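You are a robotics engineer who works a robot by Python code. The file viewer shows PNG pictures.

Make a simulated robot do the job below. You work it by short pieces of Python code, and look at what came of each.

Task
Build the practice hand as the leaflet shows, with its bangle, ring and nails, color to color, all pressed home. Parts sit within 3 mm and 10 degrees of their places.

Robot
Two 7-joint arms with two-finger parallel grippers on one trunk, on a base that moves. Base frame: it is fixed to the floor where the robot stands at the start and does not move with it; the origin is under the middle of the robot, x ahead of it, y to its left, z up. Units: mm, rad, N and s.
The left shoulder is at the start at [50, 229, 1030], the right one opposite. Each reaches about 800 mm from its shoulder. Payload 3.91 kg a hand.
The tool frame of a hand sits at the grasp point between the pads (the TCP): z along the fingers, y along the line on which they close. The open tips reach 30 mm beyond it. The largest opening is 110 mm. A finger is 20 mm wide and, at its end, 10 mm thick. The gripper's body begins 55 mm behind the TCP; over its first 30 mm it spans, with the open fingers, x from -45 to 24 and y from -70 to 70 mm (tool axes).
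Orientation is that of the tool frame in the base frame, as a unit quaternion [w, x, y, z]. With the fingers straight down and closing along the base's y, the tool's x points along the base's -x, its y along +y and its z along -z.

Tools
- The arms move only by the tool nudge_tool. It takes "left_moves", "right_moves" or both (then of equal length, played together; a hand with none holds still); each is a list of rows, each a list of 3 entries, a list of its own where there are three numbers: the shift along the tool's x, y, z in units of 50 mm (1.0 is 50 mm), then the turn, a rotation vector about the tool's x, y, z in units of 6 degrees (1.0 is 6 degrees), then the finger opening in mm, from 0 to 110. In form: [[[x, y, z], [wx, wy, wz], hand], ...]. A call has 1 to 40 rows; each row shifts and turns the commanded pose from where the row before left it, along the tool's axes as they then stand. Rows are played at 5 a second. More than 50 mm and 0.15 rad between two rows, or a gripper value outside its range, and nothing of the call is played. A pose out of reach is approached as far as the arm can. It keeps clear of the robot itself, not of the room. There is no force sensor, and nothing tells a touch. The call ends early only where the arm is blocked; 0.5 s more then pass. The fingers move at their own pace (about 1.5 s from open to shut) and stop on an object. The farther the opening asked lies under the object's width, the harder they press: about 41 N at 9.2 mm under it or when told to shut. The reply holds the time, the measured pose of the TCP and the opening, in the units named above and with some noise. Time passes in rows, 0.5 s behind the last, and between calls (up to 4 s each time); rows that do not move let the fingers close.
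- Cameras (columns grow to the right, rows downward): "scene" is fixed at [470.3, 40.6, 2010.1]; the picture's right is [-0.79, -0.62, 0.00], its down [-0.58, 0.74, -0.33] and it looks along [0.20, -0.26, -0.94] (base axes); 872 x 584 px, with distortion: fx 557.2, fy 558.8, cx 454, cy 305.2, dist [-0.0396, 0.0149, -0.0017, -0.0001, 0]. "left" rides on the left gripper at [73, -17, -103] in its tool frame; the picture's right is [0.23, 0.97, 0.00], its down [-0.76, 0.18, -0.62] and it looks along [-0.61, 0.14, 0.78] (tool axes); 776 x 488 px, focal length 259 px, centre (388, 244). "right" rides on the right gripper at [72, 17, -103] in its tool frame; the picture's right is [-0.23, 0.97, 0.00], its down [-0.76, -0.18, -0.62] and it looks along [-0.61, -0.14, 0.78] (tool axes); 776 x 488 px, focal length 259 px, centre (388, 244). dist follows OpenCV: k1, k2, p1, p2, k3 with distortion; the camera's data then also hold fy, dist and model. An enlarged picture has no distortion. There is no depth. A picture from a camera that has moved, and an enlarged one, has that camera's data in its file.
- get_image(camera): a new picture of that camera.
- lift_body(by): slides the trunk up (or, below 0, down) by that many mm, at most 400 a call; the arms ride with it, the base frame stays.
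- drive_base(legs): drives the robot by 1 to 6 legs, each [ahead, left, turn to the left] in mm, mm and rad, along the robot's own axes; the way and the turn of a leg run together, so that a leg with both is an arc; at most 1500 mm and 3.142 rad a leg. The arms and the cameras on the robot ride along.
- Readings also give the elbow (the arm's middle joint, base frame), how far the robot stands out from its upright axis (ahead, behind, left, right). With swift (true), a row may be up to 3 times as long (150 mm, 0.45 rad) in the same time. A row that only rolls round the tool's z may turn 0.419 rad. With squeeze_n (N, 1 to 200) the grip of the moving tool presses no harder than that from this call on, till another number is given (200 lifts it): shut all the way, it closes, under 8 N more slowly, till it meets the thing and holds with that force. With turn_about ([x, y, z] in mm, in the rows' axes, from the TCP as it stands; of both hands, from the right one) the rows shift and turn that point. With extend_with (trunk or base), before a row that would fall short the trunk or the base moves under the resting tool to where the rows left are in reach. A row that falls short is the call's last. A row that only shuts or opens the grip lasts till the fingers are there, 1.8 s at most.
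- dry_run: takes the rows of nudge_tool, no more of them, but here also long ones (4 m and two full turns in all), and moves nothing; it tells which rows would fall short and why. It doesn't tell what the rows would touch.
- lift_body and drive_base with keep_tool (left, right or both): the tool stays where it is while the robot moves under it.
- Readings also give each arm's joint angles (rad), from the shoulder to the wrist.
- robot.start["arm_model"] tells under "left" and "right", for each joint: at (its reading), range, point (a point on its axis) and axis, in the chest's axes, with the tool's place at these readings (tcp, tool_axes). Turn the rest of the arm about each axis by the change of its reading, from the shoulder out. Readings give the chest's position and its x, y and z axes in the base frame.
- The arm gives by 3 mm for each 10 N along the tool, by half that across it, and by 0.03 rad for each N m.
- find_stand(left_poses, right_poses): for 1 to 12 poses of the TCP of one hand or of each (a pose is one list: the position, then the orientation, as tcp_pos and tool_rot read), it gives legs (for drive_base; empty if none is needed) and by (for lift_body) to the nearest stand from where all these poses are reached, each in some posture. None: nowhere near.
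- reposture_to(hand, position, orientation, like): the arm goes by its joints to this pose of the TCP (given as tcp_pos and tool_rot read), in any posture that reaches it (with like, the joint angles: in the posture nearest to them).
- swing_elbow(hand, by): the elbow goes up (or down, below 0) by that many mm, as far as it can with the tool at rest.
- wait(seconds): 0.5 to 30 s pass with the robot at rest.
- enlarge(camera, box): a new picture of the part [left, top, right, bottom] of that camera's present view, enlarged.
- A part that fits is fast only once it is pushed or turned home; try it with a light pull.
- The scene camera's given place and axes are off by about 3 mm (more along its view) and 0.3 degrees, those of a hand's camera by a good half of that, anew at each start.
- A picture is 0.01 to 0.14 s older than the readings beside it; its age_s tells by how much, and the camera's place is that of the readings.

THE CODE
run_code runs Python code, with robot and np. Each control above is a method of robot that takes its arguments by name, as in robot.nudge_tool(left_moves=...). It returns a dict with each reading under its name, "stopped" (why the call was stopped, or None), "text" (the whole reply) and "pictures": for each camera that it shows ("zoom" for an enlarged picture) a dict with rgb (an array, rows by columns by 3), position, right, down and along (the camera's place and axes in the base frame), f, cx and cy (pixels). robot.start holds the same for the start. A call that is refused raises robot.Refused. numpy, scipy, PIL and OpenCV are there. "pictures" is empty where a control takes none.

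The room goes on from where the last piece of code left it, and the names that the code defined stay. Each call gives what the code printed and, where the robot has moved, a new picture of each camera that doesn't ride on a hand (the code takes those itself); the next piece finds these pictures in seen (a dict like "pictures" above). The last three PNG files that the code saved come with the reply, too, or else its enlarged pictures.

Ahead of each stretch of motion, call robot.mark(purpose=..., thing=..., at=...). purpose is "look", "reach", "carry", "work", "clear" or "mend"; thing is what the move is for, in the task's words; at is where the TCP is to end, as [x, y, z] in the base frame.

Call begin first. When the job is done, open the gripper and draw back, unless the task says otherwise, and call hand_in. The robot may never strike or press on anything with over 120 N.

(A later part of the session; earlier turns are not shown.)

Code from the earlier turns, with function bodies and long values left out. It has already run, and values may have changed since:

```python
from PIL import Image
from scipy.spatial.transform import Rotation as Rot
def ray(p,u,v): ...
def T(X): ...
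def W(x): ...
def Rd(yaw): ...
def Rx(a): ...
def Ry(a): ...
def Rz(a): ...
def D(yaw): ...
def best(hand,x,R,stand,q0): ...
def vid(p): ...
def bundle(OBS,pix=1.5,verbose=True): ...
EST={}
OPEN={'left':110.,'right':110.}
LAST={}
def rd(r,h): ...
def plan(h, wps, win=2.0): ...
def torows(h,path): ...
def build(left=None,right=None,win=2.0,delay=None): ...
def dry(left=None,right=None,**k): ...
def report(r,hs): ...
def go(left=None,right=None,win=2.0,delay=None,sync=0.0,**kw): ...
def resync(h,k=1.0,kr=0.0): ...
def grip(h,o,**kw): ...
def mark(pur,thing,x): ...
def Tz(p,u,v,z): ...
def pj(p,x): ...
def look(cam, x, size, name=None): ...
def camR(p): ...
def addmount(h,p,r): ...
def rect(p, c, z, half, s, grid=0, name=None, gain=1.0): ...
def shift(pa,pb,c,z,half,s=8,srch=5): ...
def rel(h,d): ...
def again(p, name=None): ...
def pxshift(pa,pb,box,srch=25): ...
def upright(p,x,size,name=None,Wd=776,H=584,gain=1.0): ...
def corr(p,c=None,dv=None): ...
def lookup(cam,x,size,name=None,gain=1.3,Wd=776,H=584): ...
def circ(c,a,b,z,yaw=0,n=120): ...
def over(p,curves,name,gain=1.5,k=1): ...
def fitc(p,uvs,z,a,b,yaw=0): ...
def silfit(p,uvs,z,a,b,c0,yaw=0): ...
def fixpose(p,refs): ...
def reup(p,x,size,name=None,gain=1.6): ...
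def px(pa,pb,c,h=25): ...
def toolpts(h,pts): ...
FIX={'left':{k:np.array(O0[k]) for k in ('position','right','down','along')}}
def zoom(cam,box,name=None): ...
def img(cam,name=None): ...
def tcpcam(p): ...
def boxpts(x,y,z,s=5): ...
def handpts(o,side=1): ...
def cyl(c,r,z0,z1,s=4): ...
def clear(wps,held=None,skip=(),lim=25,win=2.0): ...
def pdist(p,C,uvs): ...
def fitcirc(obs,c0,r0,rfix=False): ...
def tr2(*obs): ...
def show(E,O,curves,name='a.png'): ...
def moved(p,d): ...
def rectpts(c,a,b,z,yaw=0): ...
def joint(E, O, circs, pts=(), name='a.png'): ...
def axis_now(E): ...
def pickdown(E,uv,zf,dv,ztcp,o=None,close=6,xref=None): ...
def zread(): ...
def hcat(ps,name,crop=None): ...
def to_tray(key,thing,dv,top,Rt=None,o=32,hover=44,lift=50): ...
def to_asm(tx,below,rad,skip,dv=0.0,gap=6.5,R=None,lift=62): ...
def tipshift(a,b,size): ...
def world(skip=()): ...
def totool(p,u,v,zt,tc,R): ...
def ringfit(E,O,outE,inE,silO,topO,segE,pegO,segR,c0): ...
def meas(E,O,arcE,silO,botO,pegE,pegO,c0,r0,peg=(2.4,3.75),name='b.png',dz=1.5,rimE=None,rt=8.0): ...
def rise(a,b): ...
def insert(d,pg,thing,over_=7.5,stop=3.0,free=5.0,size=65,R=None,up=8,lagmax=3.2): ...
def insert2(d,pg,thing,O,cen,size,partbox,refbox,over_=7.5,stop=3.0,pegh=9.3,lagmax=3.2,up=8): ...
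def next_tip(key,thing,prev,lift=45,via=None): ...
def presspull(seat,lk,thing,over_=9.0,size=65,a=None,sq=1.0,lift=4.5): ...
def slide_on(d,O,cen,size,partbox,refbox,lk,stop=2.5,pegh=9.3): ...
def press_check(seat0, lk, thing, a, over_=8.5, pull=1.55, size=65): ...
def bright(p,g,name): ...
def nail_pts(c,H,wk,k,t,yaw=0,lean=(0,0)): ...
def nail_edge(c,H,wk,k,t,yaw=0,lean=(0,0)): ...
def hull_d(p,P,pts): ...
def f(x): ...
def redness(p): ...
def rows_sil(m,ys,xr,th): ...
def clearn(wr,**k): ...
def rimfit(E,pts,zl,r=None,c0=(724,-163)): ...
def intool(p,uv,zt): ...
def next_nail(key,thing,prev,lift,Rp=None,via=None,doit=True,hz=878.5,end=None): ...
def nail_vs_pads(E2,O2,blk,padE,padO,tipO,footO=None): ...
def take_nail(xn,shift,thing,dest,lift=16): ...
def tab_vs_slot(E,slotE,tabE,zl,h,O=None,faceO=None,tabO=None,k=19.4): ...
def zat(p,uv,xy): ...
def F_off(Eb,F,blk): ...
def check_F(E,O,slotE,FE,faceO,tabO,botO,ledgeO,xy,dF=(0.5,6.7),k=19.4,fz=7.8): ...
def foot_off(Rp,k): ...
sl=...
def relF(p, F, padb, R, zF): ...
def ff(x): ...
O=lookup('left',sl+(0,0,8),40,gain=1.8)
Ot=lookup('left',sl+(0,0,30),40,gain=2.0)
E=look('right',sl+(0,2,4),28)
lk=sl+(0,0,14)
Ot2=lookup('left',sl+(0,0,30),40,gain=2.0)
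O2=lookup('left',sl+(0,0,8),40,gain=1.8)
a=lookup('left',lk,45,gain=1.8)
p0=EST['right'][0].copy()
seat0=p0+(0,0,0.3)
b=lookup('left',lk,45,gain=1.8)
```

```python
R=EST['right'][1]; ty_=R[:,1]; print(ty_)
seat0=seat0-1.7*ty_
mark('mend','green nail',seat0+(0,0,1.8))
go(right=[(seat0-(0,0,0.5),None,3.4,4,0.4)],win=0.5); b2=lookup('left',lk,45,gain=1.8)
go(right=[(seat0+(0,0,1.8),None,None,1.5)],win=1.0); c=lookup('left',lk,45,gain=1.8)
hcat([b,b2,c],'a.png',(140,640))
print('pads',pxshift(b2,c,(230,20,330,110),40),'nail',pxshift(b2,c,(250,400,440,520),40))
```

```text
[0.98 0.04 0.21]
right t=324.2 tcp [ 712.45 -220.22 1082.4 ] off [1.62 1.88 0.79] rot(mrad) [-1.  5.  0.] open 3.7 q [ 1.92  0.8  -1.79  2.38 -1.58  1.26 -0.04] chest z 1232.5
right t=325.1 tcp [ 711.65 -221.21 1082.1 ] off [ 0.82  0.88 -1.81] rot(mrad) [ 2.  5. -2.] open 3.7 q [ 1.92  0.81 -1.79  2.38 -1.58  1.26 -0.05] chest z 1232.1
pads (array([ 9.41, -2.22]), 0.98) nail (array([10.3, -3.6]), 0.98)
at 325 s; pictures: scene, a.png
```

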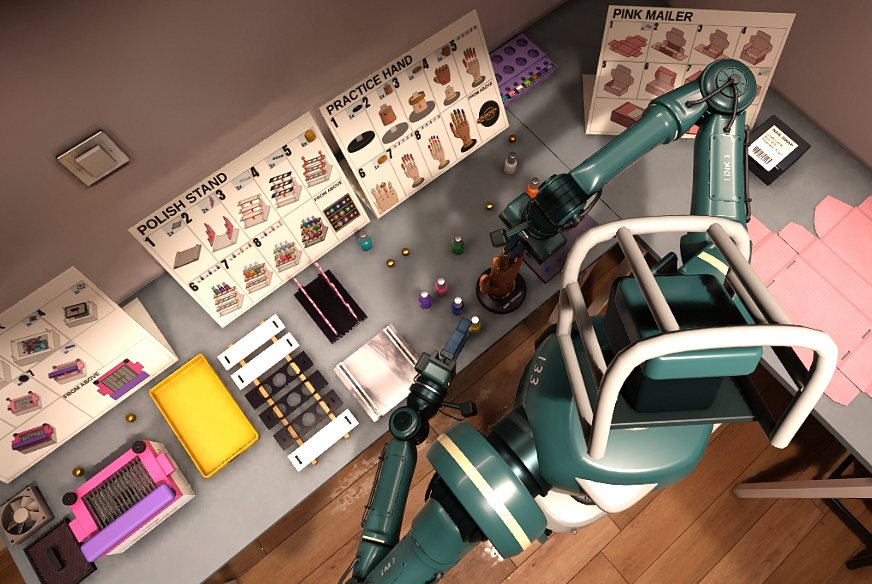

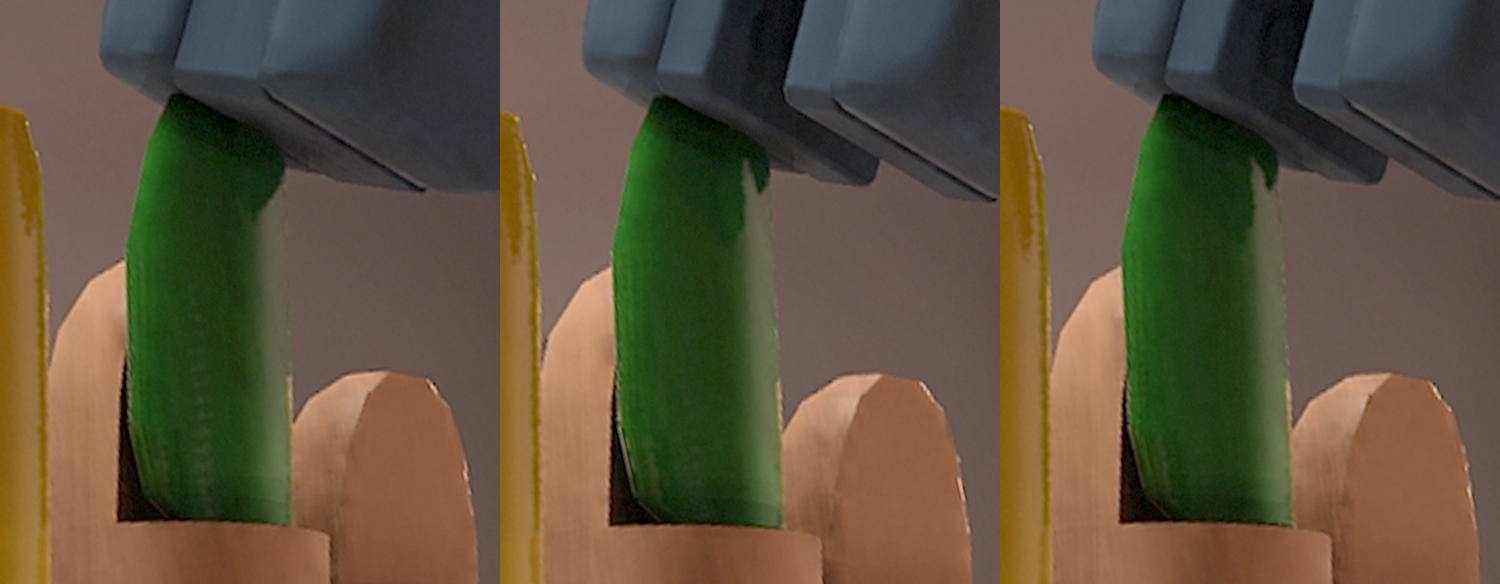

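```python
def rock(deg,up=0.0,pz=26.5,px_=0.3):
    p0,R0=EST['right'][0].copy(),EST['right'][1].copy(); piv=p0+R0@np.array([px_,0,pz]); wp=[]
    for f_ in (0.25,0.5,0.75,1):
        dR=Rot.from_rotvec(R0[:,1]*np.radians(deg*f_)).as_matrix()
        wp.append((piv+dR@(p0-piv)+np.array([-0.2,0,1])*up*f_,dR@R0,None,3,abs(deg)/4/4.0))
    go(right=wp,win=1.0)
    c=lookup('left',lk+(0,0,3),50,gain=1.8); e=look('right',sl+(0,2,8),32); return c,e
c0=lookup('left',lk+(0,0,3),50,gain=1.8)
c1,e1=rock(-14,up=-0.3); hcat([c0,c1],'a.png',(120,700)); bright(e1,1.8,'b.png')
```

```text
right t=326.4 tcp [ 710.65 -213.96 1084.  ] off [0.05 1.69 0.16] rot(mrad) [ 4. -2.  3.] open 3.8 q [ 1.97  0.58 -1.81  2.31 -1.54  1.45  0.09] chest z 1232.2
at 326 s; pictures: scene, a.png, b.png
```

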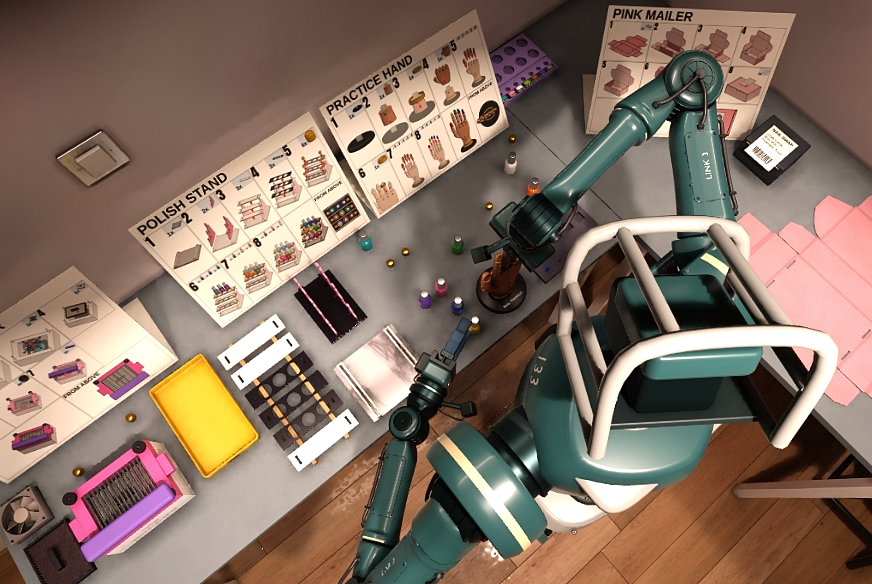

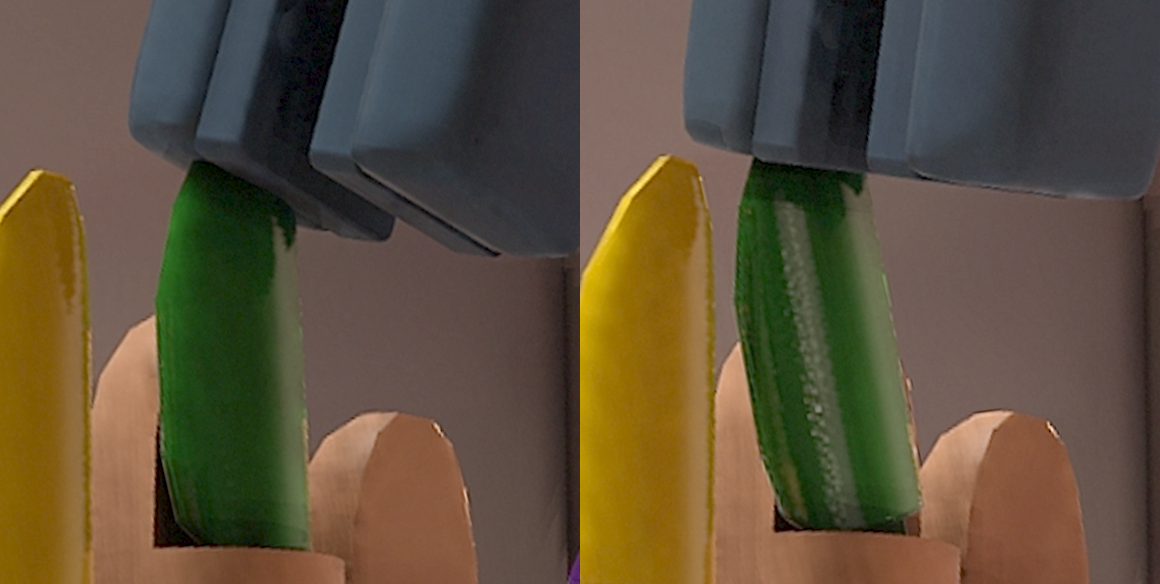

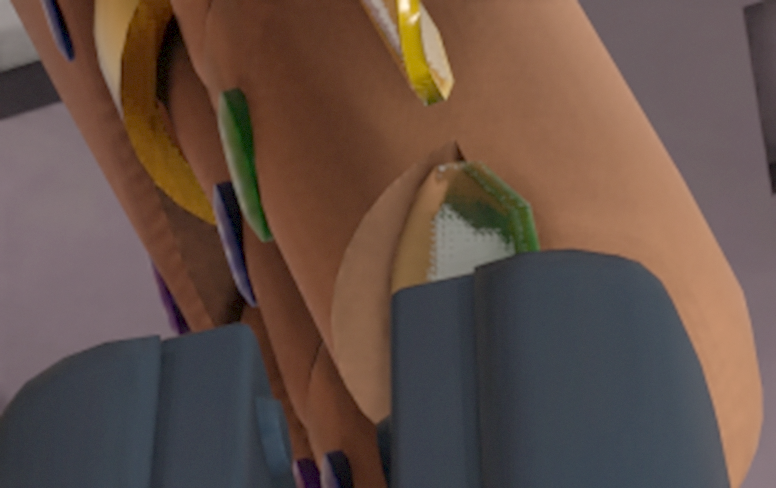

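```python
c2,e2=rock(14,up=-1.5); hcat([c0,c2],'a.png',(120,700)); bright(e2,1.8,'b.png')
c=lookup('left',np.array([725.6,-215,930]),300,'c.png',gain=1.5)
```

```text
right t=327.8 tcp [ 712.45 -220.22 1082.  ] off [ 1.26  1.88 -0.11] rot(mrad) [-2.  0.  2.] open 3.7 q [ 1.93  0.81 -1.79  2.38 -1.57  1.26 -0.06] chest z 1230.1
at 328 s; pictures: scene, a.png, b.png, c.png
```

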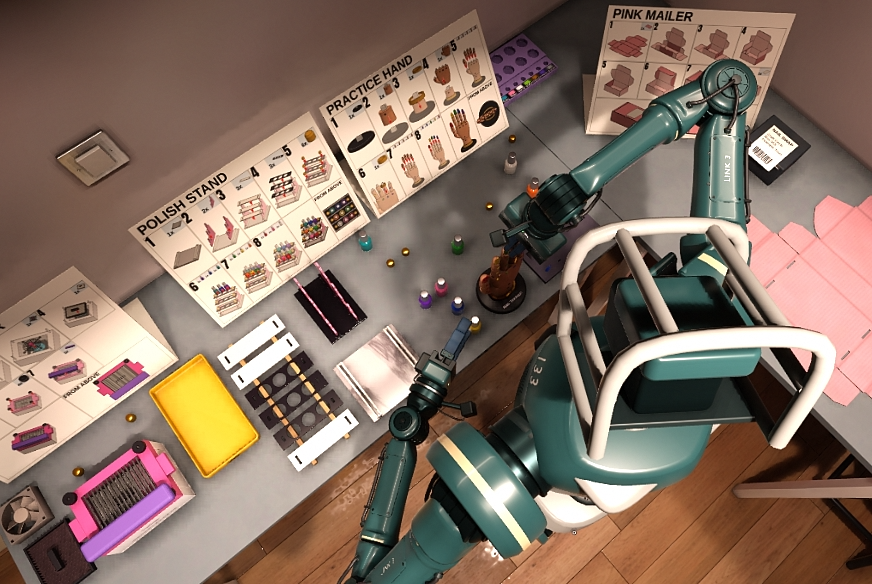

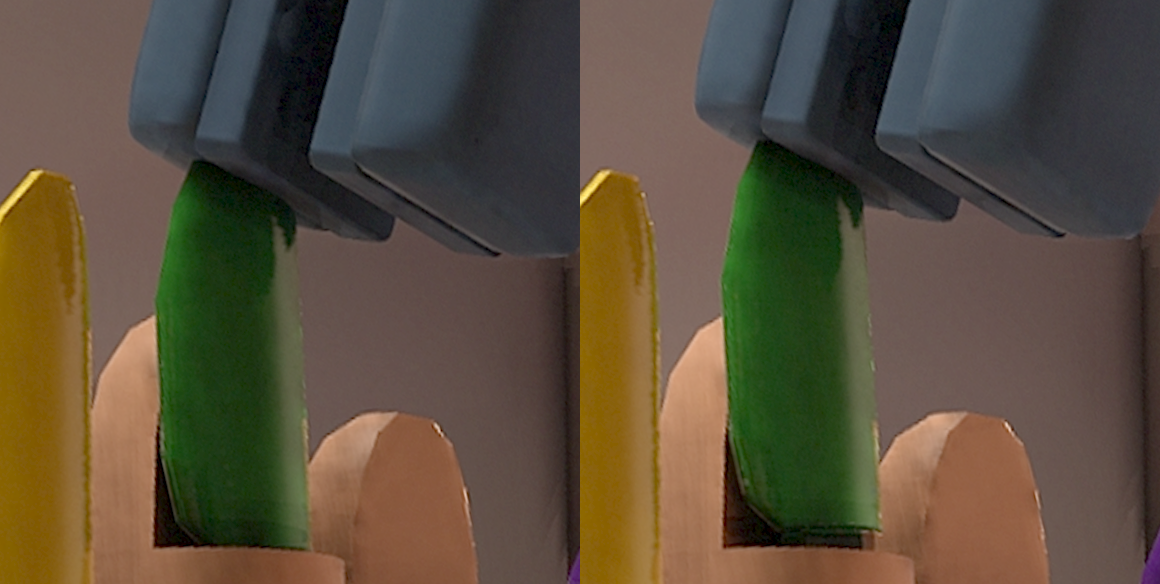

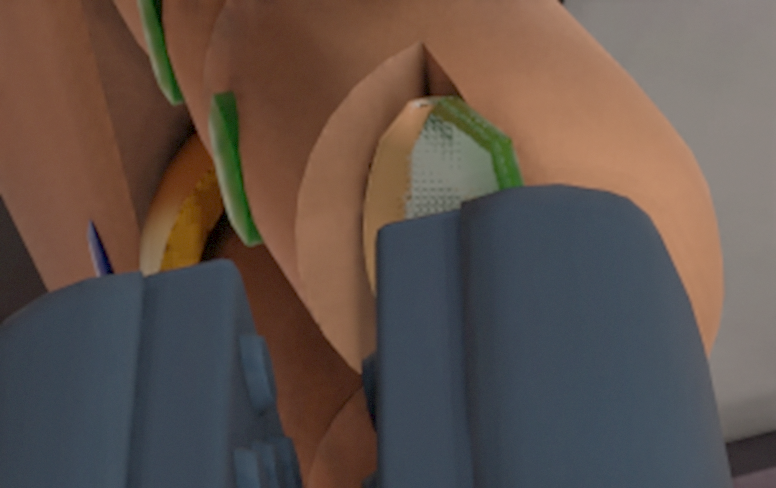

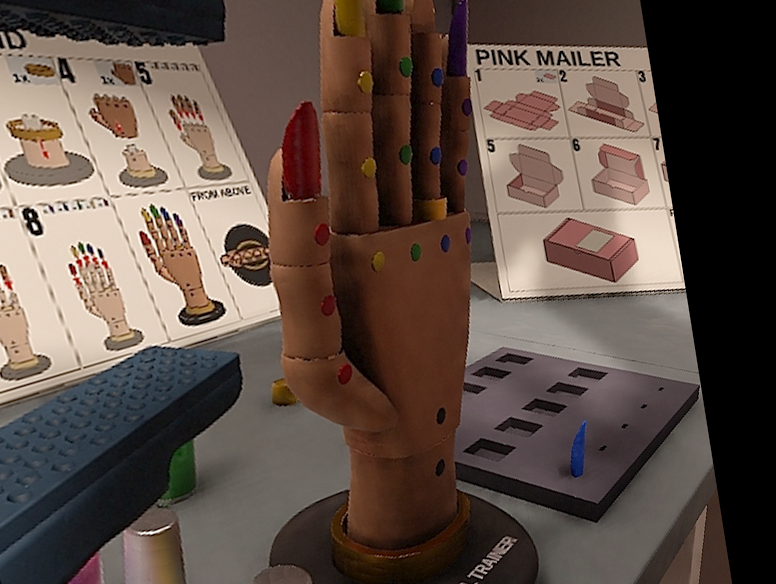

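```python
print(EST['left'],OPEN,rd(LAST['r'],'left')); print(FIX); print(EST['right'])
print(robot.start['arm_model']['left'].keys() if isinstance(robot.start['arm_model']['left'],dict) else robot.start['arm_model']['left'])
print([j['range'] for j in robot.start['arm_model']['right']['joints']] if 'joints' in robot.start['arm_model']['right'] else robot.start['arm_model']['right'])
```

```text
[array([661., -48., 983.]), array([[-0.93, -0.  ,  0.37],
       [-0.37,  0.  , -0.93],
       [ 0.  , -1.  , -0.  ]])] {'left': 56, 'right': 3.4} (array([662.8 , -47.06, 982.6 ]), array([[-0.93, -0.  ,  0.37],
       [-0.37,  0.  , -0.93],
       [-0.  , -1.  , -0.  ]]))
{'left': {'position': array([ 547.1, -100.3,  999.3]), 'right': array([-0.22, -0.04, -0.97]), 'down': array([ 0.65,  0.74, -0.18]), 'along': array([ 0.73, -0.67, -0.14])}}
[array([ 711.19, -222.1 , 1082.11]), array([[-0.07,  0.98,  0.2 ],
       [ 0.99,  0.04,  0.16],
       [ 0.14,  0.21, -0.97]])]
dict_keys(['at', 'range', 'point', 'axis', 'slides', 'tcp', 'tool_axes'])
{'at': [0.25325, 2.00399, 0.37943, 1.84935, -0.92537, 2.00992, -2.68501], 'range': [[-1.15192, 2.96706], [-0.40143, 2.56563], [-2.56563, 2.56563], [0.03491, 2.51327], [-2.86234, 2.86234], [-2.00713, 2.00713], [-3.00197, 3.00197]], 'point': [[50.0, -164.6, 0.0], [50.0, -229.0, 0.0], [40.2, -313.4, 37.8], [33.7, -507.3, 137.1], [114.1, -485.5, 188.8], [279.9, -404.1, 275.5], [279.9, -404.1, 220.5]], 'axis': [[0.0, -1.0, 0.0], [-0.9681, 0.0, -0.2506], [-0.1052, -0.9076, 0.4064], [-0.5699, 0.3899, 0.7233], [0.8125, 0.3991, 0.4249], [-0.441, 0.8975, 0.0003], [-0.0004, 0.0001, -1.0]], 'slides': [False, False, False, False, False, False, False], 'tcp': [279.8, -404.1, 85.5], 'tool_axes': [[-1.0, -0.0001, 0.0004], [-0.0001, 1.0, 0.0001], [-0.0004, 0.0001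, -1.0]]}
at 328 s; pictures: none, as the robot has not moved
```

```python
mark('mend','green nail',rel('right',(0,0,9)))
go(right=[(rel('right',(-0.3,-0.2,4.0)),None,None,1.5)],win=1.0)
a=lookup('left',np.array([723,-215,1025]),75,'a.png',gain=1.7)
```

```text
right t=329.1 tcp [ 712.21 -220.07 1085.9 ] off [ 1.32  2.23 -0.21] rot(mrad) [2. 5. 3.] open 3.7 q [ 1.94  0.8  -1.78  2.37 -1.55  1.27 -0.06] chest z 1230.1
at 329 s; pictures: scene, a.png
```

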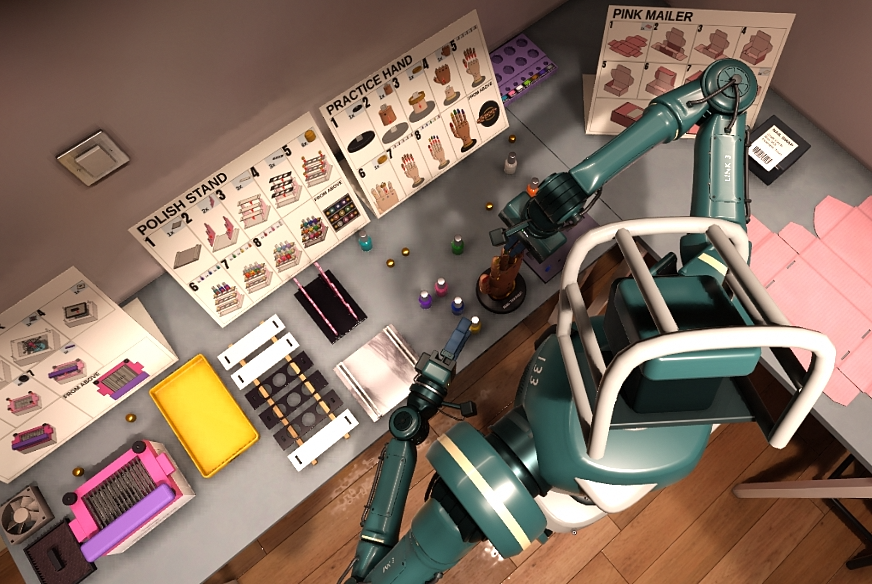

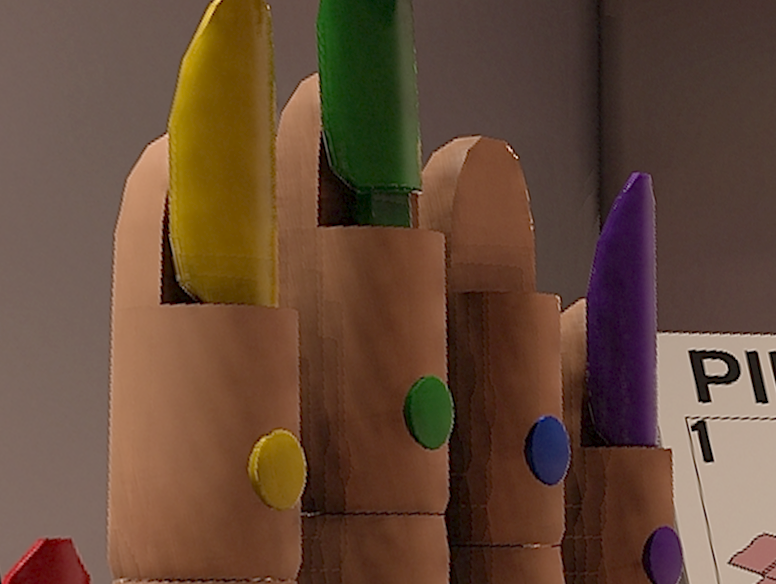

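```python
OBS=(EST['left'][0].copy(),EST['left'][1].copy()); FIX_OLD=dict(FIX)
RL0=EST['left'][1]; zl_=RL0[:,2]
RL=np.stack([np.array([0,0,-1.]),np.cross(zl_,[0,0,-1.]),zl_],1); print(RL)
yawL=np.degrees(np.arctan2(RL[1,1],RL[0,1])); print(yawL)
Rw=EST['right'][1].copy(); Rh=Rz(yawL)@Rw
footrel=np.array([10.3,5.4,-50.0]); fr=Rz(yawL)@footrel
padc=np.array([662.6,-47.1,982.6])+15*zl_
hand=np.array([padc[0],padc[1],977.6])-fr-np.array([1.1,1.7,0]); print(hand)
p=EST['right'][0].copy()
wr=[(p+(-0.5,0,6),None,None,4),(p+(-14,0,24),None,None,14),(np.array([680,-150,1100]),None,None,36),(hand+(0,0,50),Rh,None,34),(hand+(0,0,22),None,None,18)]
wl=[(EST['left'][0],RL,30,30)]
paths,a_=build(wl,wr); print(len(paths['left']),len(paths['right']))
dry(left=wl,right=wr)
clear(wr+[(hand,None,None,10)],None,skip=(),lim=25)
```

```text
[[ 0.    0.93  0.37]
 [ 0.    0.37 -0.93]
 [-1.    0.   -0.  ]]
22.0
[ 659.59  -71.57 1027.6 ]
14 14
14 rows: every row is in reach
14 rows; near: {('fingers', 'finger g'): (9.0, 0), ('fingers', 'finger y'): (23.0, 3), ('fingers', 'left hand'): (0.2, 13)}
at 329 s; pictures: scene
```

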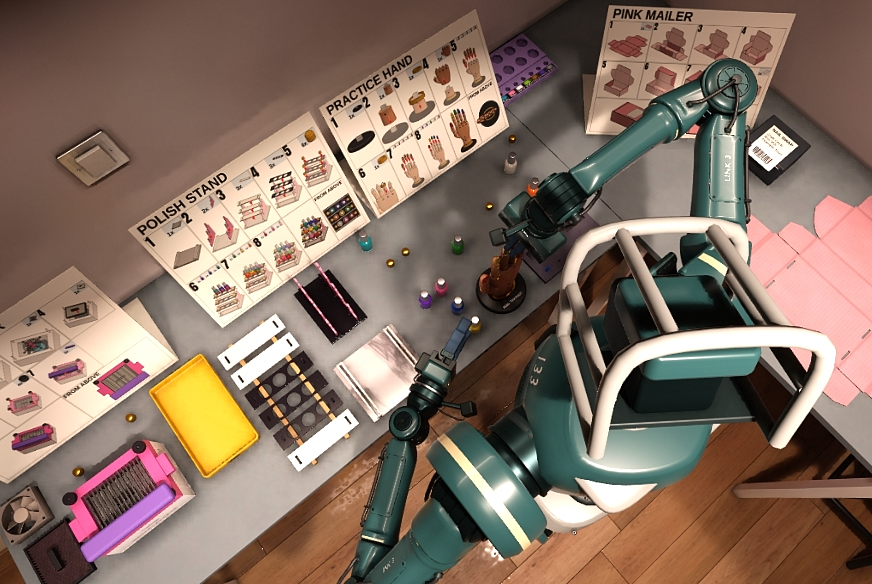

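```python
mark('mend','green nail',hand)
FIX.clear()
go(left=wl,right=wr,delay={'right':2})
print(rd(LAST['r'],'left'))
cen=np.array([padc[0],padc[1],1000.])
L=look('left',cen,70); bright(L,1.7,'a.png')
E=look('right',cen,60); bright(E,1.7,'b.png')
```

```text
left t=332.2 tcp [660.94 -48.39 983.3 ] off [-0.06 -0.39  0.3 ] rot(mrad) [ 1. -1. -7.] open 29.8 q [-0.41  0.67 -0.37  2.27  1.92 -0.52 -1.52] chest z 1230.3
right t=332.2 tcp [ 660.84  -70.13 1049.3 ] off [ 1.25  1.44 -0.3 ] rot(mrad) [ 2. -5.  1.] open 4.0 q [ 1.84  0.23 -1.76  2.22 -1.66  1.16  0.01] chest z 1230.3
(array([660.94, -48.39, 983.3 ]), array([[ 0.  ,  0.93,  0.37],
       [ 0.  ,  0.37, -0.93],
       [-1.  ,  0.  , -0.  ]]))
at 332 s; pictures: scene, a.png, b.png
```

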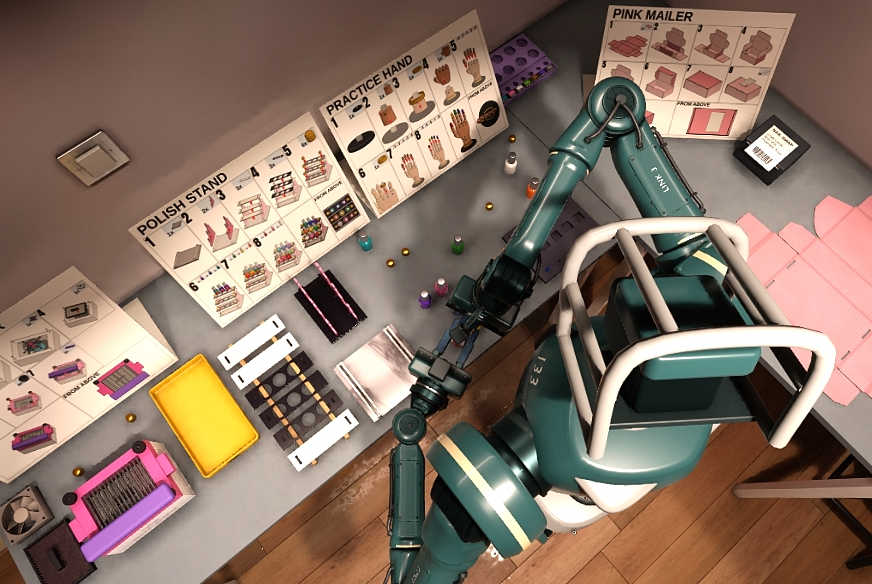

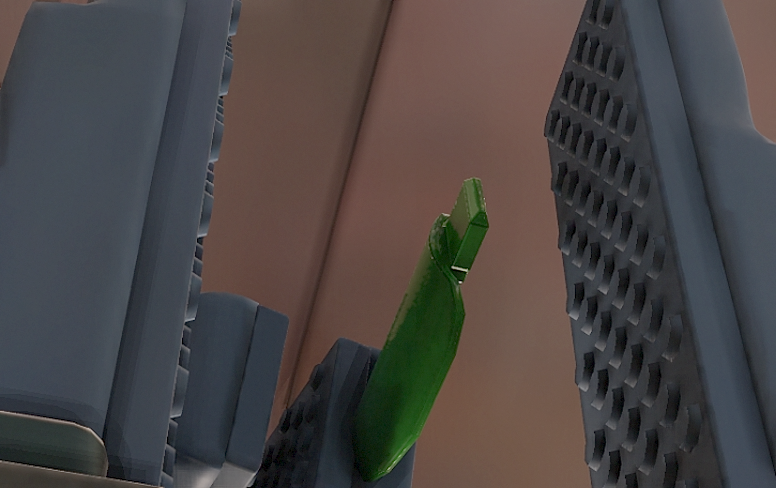

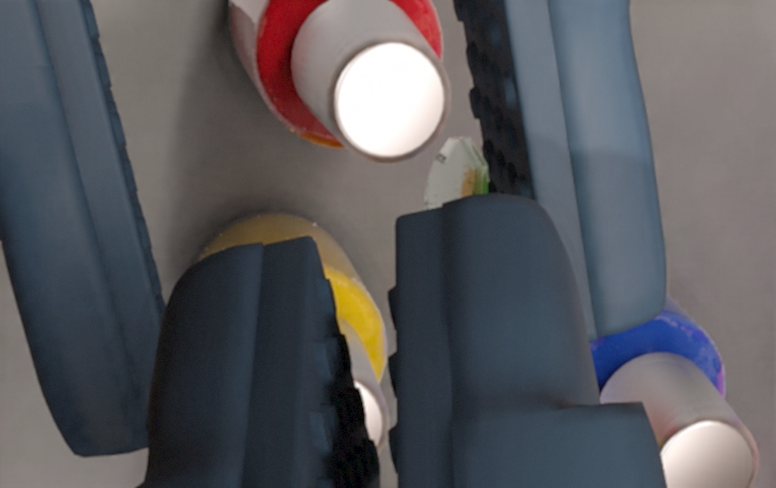

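```python
pL,RLm=rd(LAST['r'],'left')
MOUNTL=np.array([73,-17.3,-103.]); tcL=T(L['position'])-RL@MOUNTL; print(pL,tcL)
F,e=tr2((E,455,139),(L,461,285)); print('F',F,e,'in left tool',RL.T@(F-tcL))
def onplane(p,uv,P0,n):
    o,dd=ray(corr(p),*uv); o=T(o); dd=T(dd); return o+dd*((P0-o)@n)/(dd@n)
top=tcL-10*RL[:,0]
for n_,uv in [('back top edge',(503,0)),('back top edge',(533,195)),('front top edge',(92,5)),('front top edge',(160,290)),('front tip',(150,448))]:
    print(n_,RL.T@(onplane(E,uv,top,RL[:,0])-tcL))
print('L back far corner',RL.T@(onplane(L,(545,133),top,RL[:,0])-tcL))
for uv in [(473,179),(479,226),(461,285),(441,215),(372,482),(415,440),(352,430)]:
    print(uv,[np.round(RL.T@(onplane(L,uv,tcL+x_*RL[:,0],RL[:,0])-tcL),1) for x_ in (-11,-17,-19,-42)])
Lz=look('left',cen+(0,0,8),42); bright(Lz,1.8,'a.png')
```

```text
[660.94 -48.39 983.3 ] [660.96 -46.78 983.5 ]
F [671.96 -52.77 998.4 ] 0.35 in left tool [-14.9    7.96   9.67]
back top edge [-10.    14.71   1.25]
back top edge [-10.    14.62  16.86]
front top edge [-10.   -16.26  -5.41]
front top edge [-10.   -16.52  17.15]
front tip [-10.   -20.5   29.98]
L back far corner [-10.    15.28  29.2 ]
(473, 179) [array([-11. ,   8.1,  20.7]), array([-17. ,  10. ,  29.5]), array([-19. ,  10.7,  32.5]), array([-42. ,  18.1,  66.5])]
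(479, 226) [array([-11. ,   8.4,  13.6]), array([-17. ,  10.3,  22. ]), array([-19. ,  11. ,  24.8]), array([-42. ,  18.4,  56.8])]
(461, 285) [array([-11. ,   6.5,   4.8]), array([-17. ,   8.3,  12.5]), array([-19. ,   8.9,  15.1]), array([-42. ,  15.8,  44.8])]
(441, 215) [array([-11. ,   4.9,  14.2]), array([-17. ,   6.6,  22.6]), array([-19. ,   7.2,  25.4]), array([-42. ,  13.7,  57.6])]
(372, 482) [array([-11. ,  -0.9, -19.8]), array([-17. ,   0.4, -13.8]), array([-19. ,   0.8, -11.8]), array([-42. ,   5.7,  11.2])]
(415, 440) [array([-11. ,   2.3, -14.7]), array([-17. ,   3.8,  -8.4]), array([-19. ,   4.3,  -6.3]), array([-42. ,  10.1,  18.1])]
(352, 430) [array([-11. ,  -2.5, -14.8]), array([-17. ,  -1.3,  -8.4]), array([-19. ,  -0.9,  -6.3]), array([-42. ,   3.6,  18. ])]
at 332 s; pictures: a.png
```

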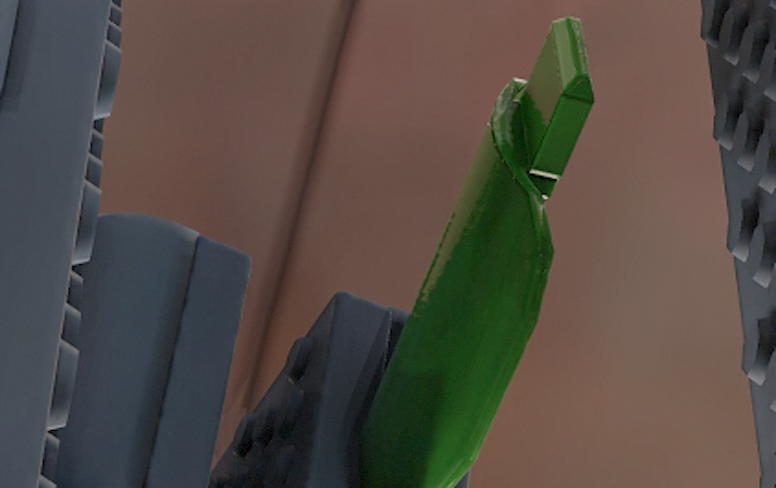

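```python
p0,R0=EST['right'][0].copy(),EST['right'][1].copy(); Wt=np.array([0.3,6.9,30.])
tcR=0.5*(tcpcam(E)+rd(LAST['r'],'right')[0]); wp=tcR+R0@Wt; print('wedge point in left frame by readings',RL.T@(wp-tcL))
cur=np.array([-39.5,4.4,16.0]); want=np.array([-19.5,-0.2,15.5])
dR=Rot.from_rotvec(-zl_*np.radians(8.7)).as_matrix(); R1=dR@R0; print(R0[:,2]@RL,R1[:,2]@RL)
p1=p0+R0@Wt+RL@(want-cur)-R1@Wt; print(p1-p0)
```

```text
wedge point in left frame by readings [-38.44   3.69  16.37]
[ 0.97  0.2  -0.16] [ 0.99  0.05 -0.16]
[ -0.46   0.36 -18.39]
at 332 s; pictures: none, as the robot has not moved
```

```python
go(right=[(p0+(p1-p0)*np.array([1,1,0.45]),R1,None,8,1.5),(p1,R1,None,8)],win=1.2)
cen=tcL+RL@np.array([0,0,15.5])
L=look('left',cen,42); bright(L,1.8,'a.png')
E=look('right',cen,50); bright(E,1.7,'b.png')
```

```text
right t=333.4 tcp [ 660.6   -71.82 1031.2 ] off [ 1.47 -0.6  -0.01] rot(mrad) [ 2.  2. -2.] open 4.0 q [ 1.77  0.23 -1.77  2.13 -1.53  1.17 -0.12] chest z 1230.3
at 333 s; pictures: scene, a.png, b.png
```

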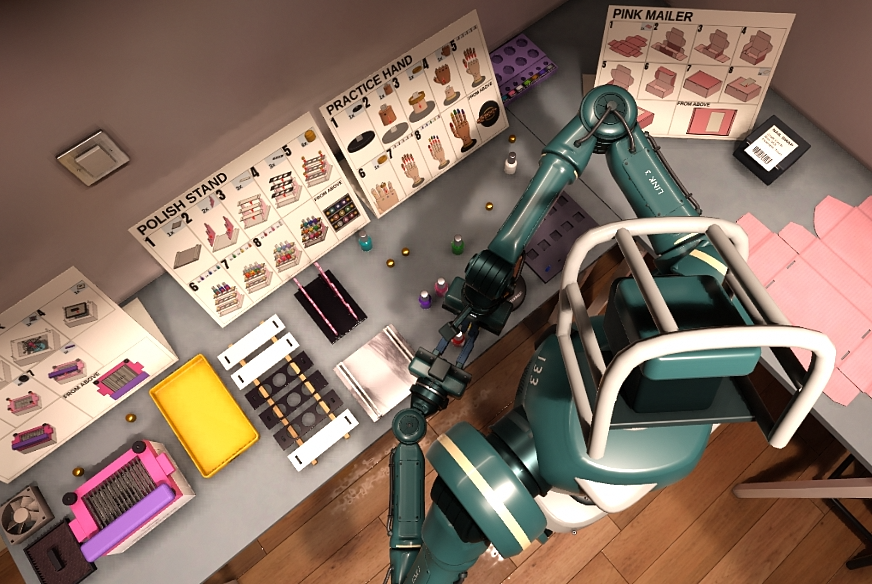

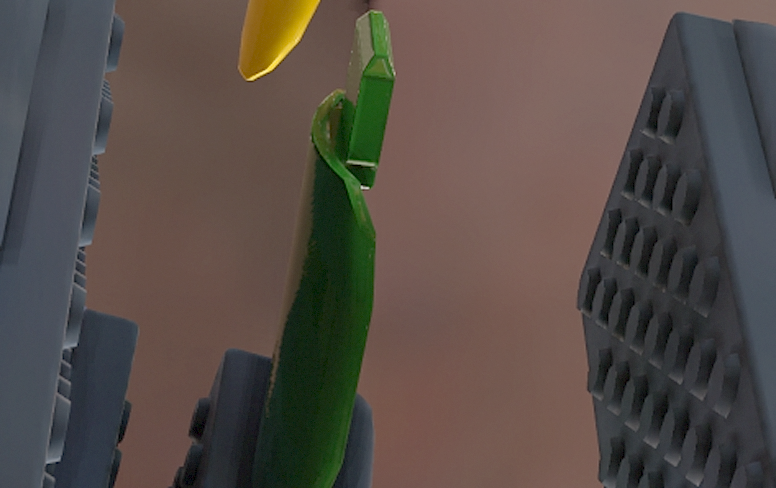

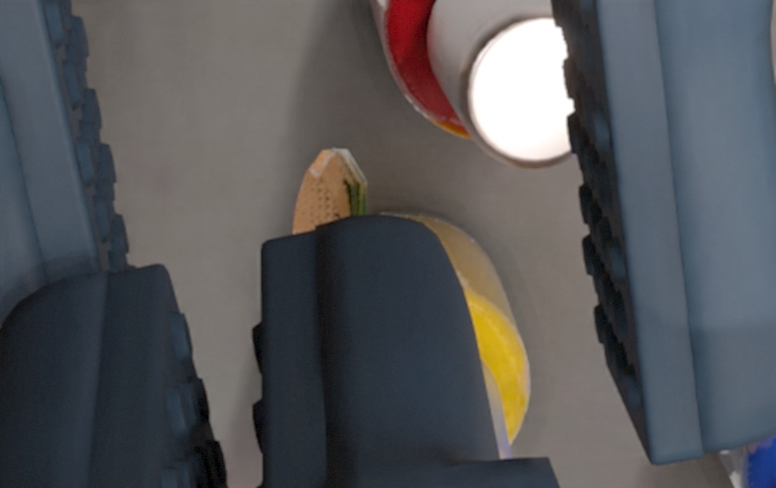

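```python
tcL=T(L['position'])-RL@MOUNTL; top=tcL-10*RL[:,0]
toL=lambda X:np.round(RL.T@(X-tcL),2)
F,e=tr2((E,330,151),(L,372,215)); print('F',toL(F),e)
for n_,uv in [('back top edge',(597,20)),('back top edge',(630,300)),('back tip',(651,461)),('front top edge',(45,10)),('front top edge',(98,268))]:
    print(n_,toL(onplane(E,uv,top,RL[:,0])))
print('L back corners',toL(onplane(L,(578,305),top,RL[:,0])),toL(onplane(L,(676,13),tcL+10*RL[:,0],RL[:,0])))
for n_,uv,z_ in [('tab bottom +v',(379,68),12.5),('tab bottom -v',(372,13),18.5),('tab top +v',(362,166),12.1),('F',(372,215),8.9),('ridge foot',(313,135),15.5),('ridge mid',(288,300),15.5),('ridge up',(258,450),15.5),('rim knee',(375,237),8.2),('rim shoulder',(348,440),8.2)]:
    print(n_,toL(onplane(L,uv,tcL+z_*RL[:,2],RL[:,2])))
```

```text
F [ 5.48 -1.99  8.52] 0.25
back top edge [-10.    14.19  -0.03]
back top edge [-10.    14.12  17.04]
back tip [-10.    14.2   27.77]
front top edge [-10.   -17.08  -6.81]
front top edge [-10.   -17.39   8.66]
L back corners [-10.    15.32  28.53] [10.   15.38 29.72]
tab bottom +v [11.69 -2.86 12.5 ]
tab bottom -v [11.61 -3.16 18.5 ]
tab top +v [ 6.11 -2.41 12.1 ]
F [ 5.24 -1.69  8.9 ]
ridge foot [ 5.4  -4.92 15.5 ]
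ridge mid [-5.22 -3.95 15.5 ]
ridge up [-15.91  -3.39  15.5 ]
rim knee [ 4.41 -1.33  8.2 ]
rim shoulder [-8.65  0.32  8.2 ]
at 333 s; pictures: none, as the robot has not moved
```

```python
go(left=[(EST['left'][0],None,12,10,1.0)],right=[(EST['right'][0]+1.9*RL[:,1],None,None,4,1.0)],win=1.0)
L1=look('left',cen,42)
grip('left',0)
L=look('left',cen,42); Image.fromarray(np.clip(255*(np.hstack([L1['rgb'],L['rgb']])/255.)**(1/1.8),0,255).astype(np.uint8)).save('a.png')
E=look('right',cen,50); bright(E,1.7,'b.png')
zoom('scene',[435,305,495,365],'c.png');
```

```text
left t=334.5 tcp [660.94 -48.39 983.2 ] off [-0.06 -0.39  0.2 ] rot(mrad) [ 3.  2. -3.] open 12.0 q [-0.41  0.67 -0.37  2.27  1.92 -0.52 -1.51] chest z 1230.3
right t=334.5 tcp [ 661.82  -68.99 1032.1 ] off [0.92 1.51 0.89] rot(mrad) [ 1.  0. -2.] open 4.0 q [ 1.77  0.22 -1.77  2.12 -1.52  1.18 -0.12] chest z 1230.3
left t=335.1 tcp [661.31 -48.21 983.2 ] off [ 0.31 -0.21  0.2 ] rot(mrad) [ 1.  4. -2.] open 2.7 q [-0.41  0.67 -0.37  2.27  1.92 -0.52 -1.51] chest z 1230.3
at 335 s; pictures: scene, a.png, b.png, c.png
```

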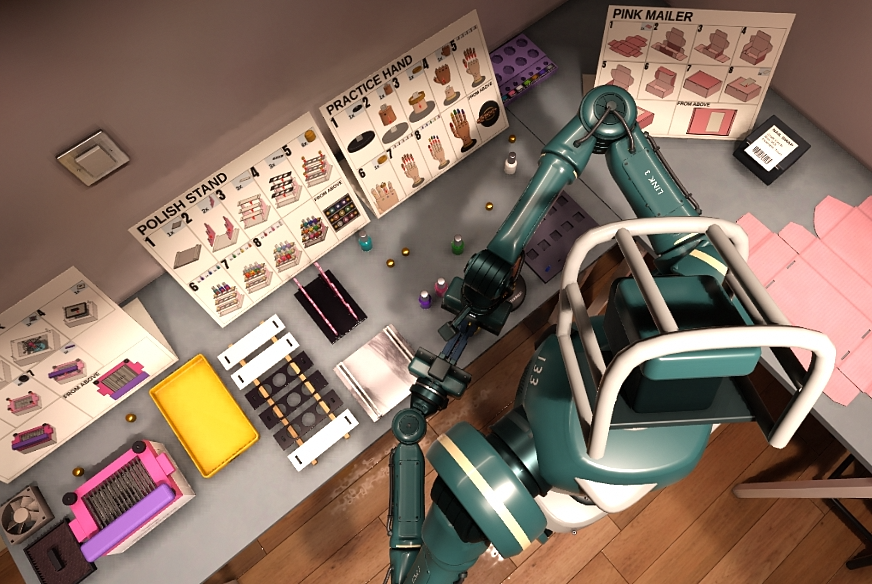

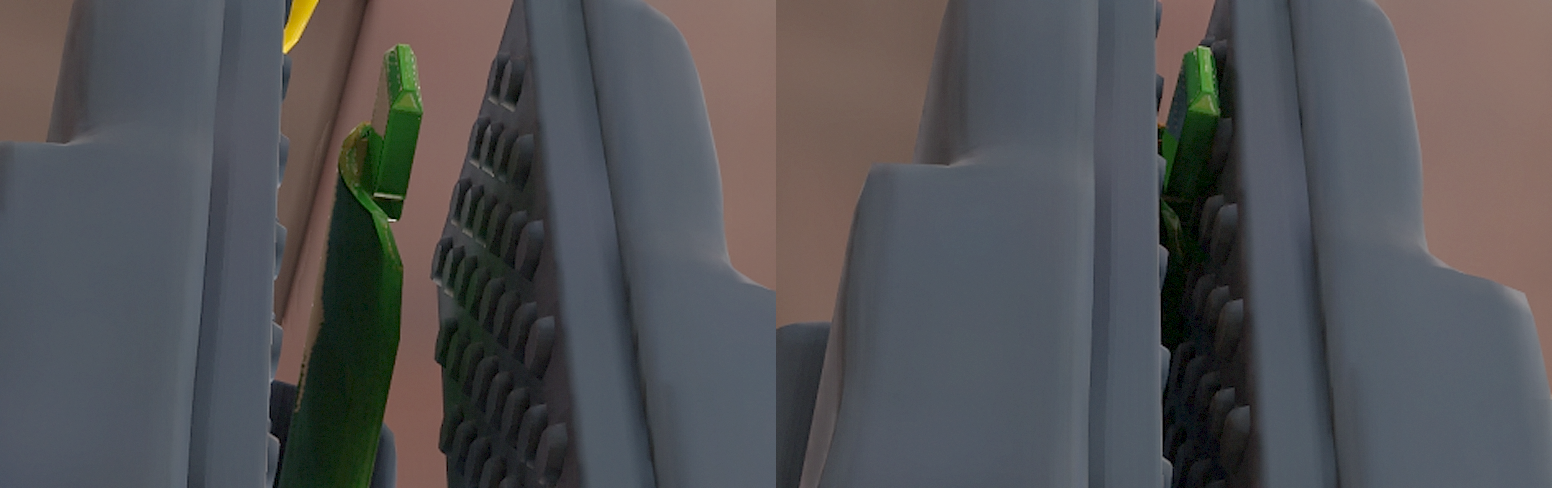

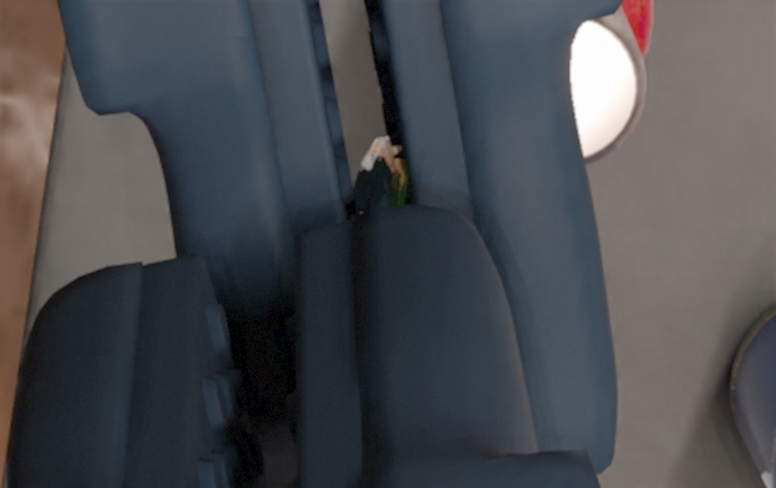

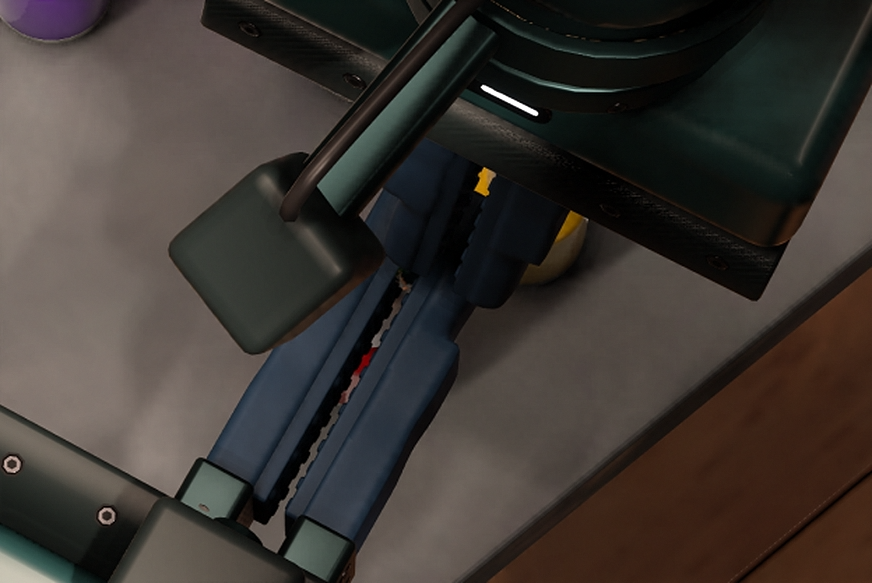

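```python
Lg,Eg=L,E; pg0=EST['right'][0].copy()
go(right=[(pg0+(0,0,10)-0.5*RL[:,1],None,None,2.5)],win=1.0); r=LAST['r']; print(rd(r,'left')[0],r['left_opening'])
L=look('left',cen,42); Image.fromarray(np.clip(255*(np.hstack([Lg['rgb'],L['rgb']])/255.)**(1/1.8),0,255).astype(np.uint8)).save('a.png')
E=look('right',cen,50); bright(E,1.7,'b.png')
```

```text
right t=336.5 tcp [ 660.63  -69.15 1036.6 ] off [ 0.19  1.54 -4.61] rot(mrad) [-5.  1. -2.] open 3.7 q [ 1.78  0.22 -1.76  2.12 -1.5   1.19 -0.12] chest z 1230.3
[662.15 -46.9  988.1 ] 2.7
at 336 s; pictures: scene, a.png, b.png
```

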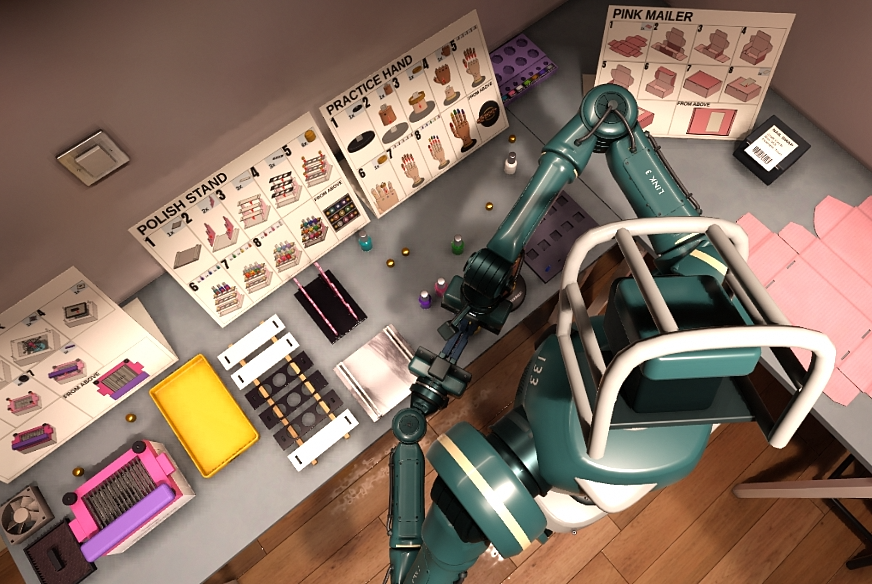

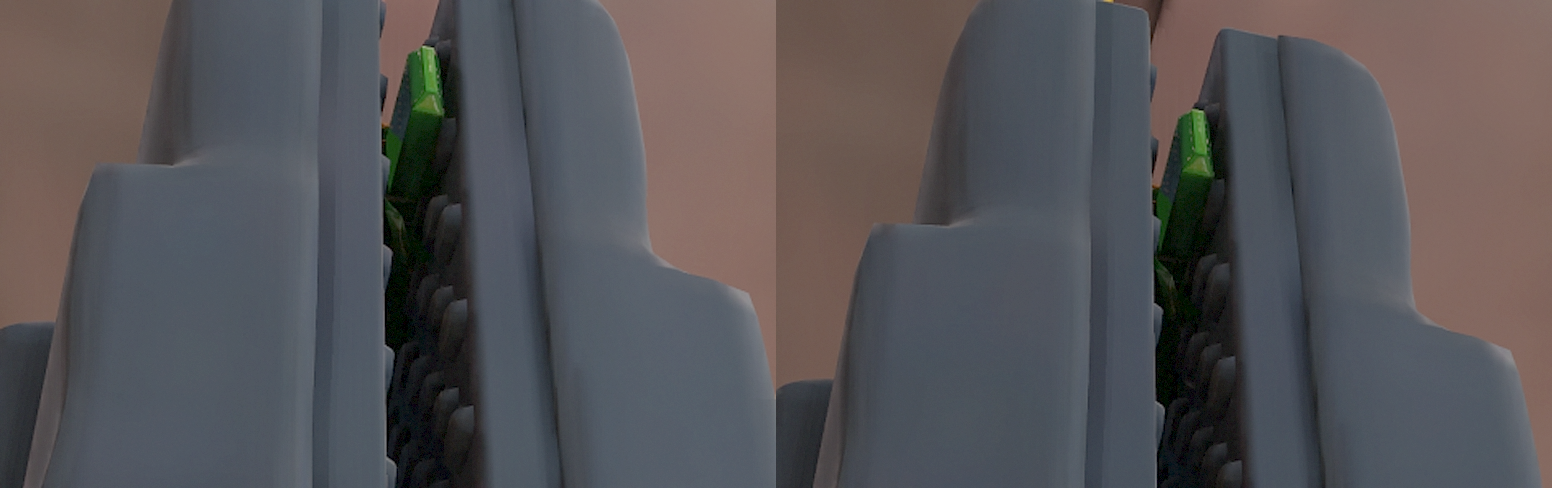

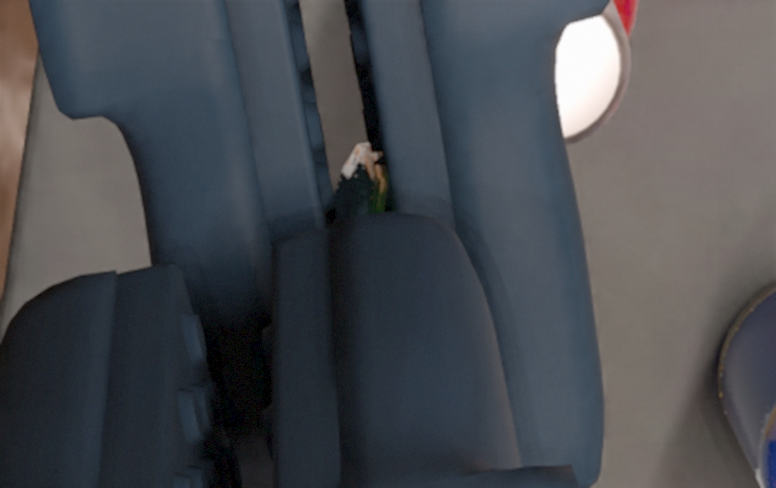

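```python
def pics():
    global L,E
    r=LAST['r']; pl=rd(r,'left')[0]; print('left',pl,r['left_opening'],'gap z',round(rd(r,'right')[0][2]-pl[2],1))
    L=zoom('left',BOXL); E=zoom('right',BOXE)
    Image.fromarray(np.clip(255*(np.hstack([L['rgb'],E['rgb']])/255.)**(1/1.8),0,255).astype(np.uint8)).save('a.png')
def boxof(cam,x,size):
    p=img(cam); c=pj(p,x)[0]; d=(W(x)-p['position'])@p['along']; w=size/d*p['f']; hh=w*488/776; return [c[0]-w/2,c[1]-hh/2,c[0]+w/2,c[1]+hh/2]
cen2=cen+(0,0,4.8); BOXL=boxof('left',cen2,60); BOXE=boxof('right',cen2,50)
go(right=[(pg0+(0,0,18)-0.8*RL[:,1],None,None,2.5)],win=1.0); pics()
```

```text
right t=337.5 tcp [ 661.29  -70.75 1041.  ] off [ 1.13  0.06 -8.21] rot(mrad) [-10.   4.  -2.] open 3.7 q [ 1.79  0.22 -1.75  2.12 -1.49  1.2  -0.13] chest z 1230.3
left [661.9  -48.08 993.4 ] 2.7 gap z 47.6
at 338 s; pictures: scene, a.png
```

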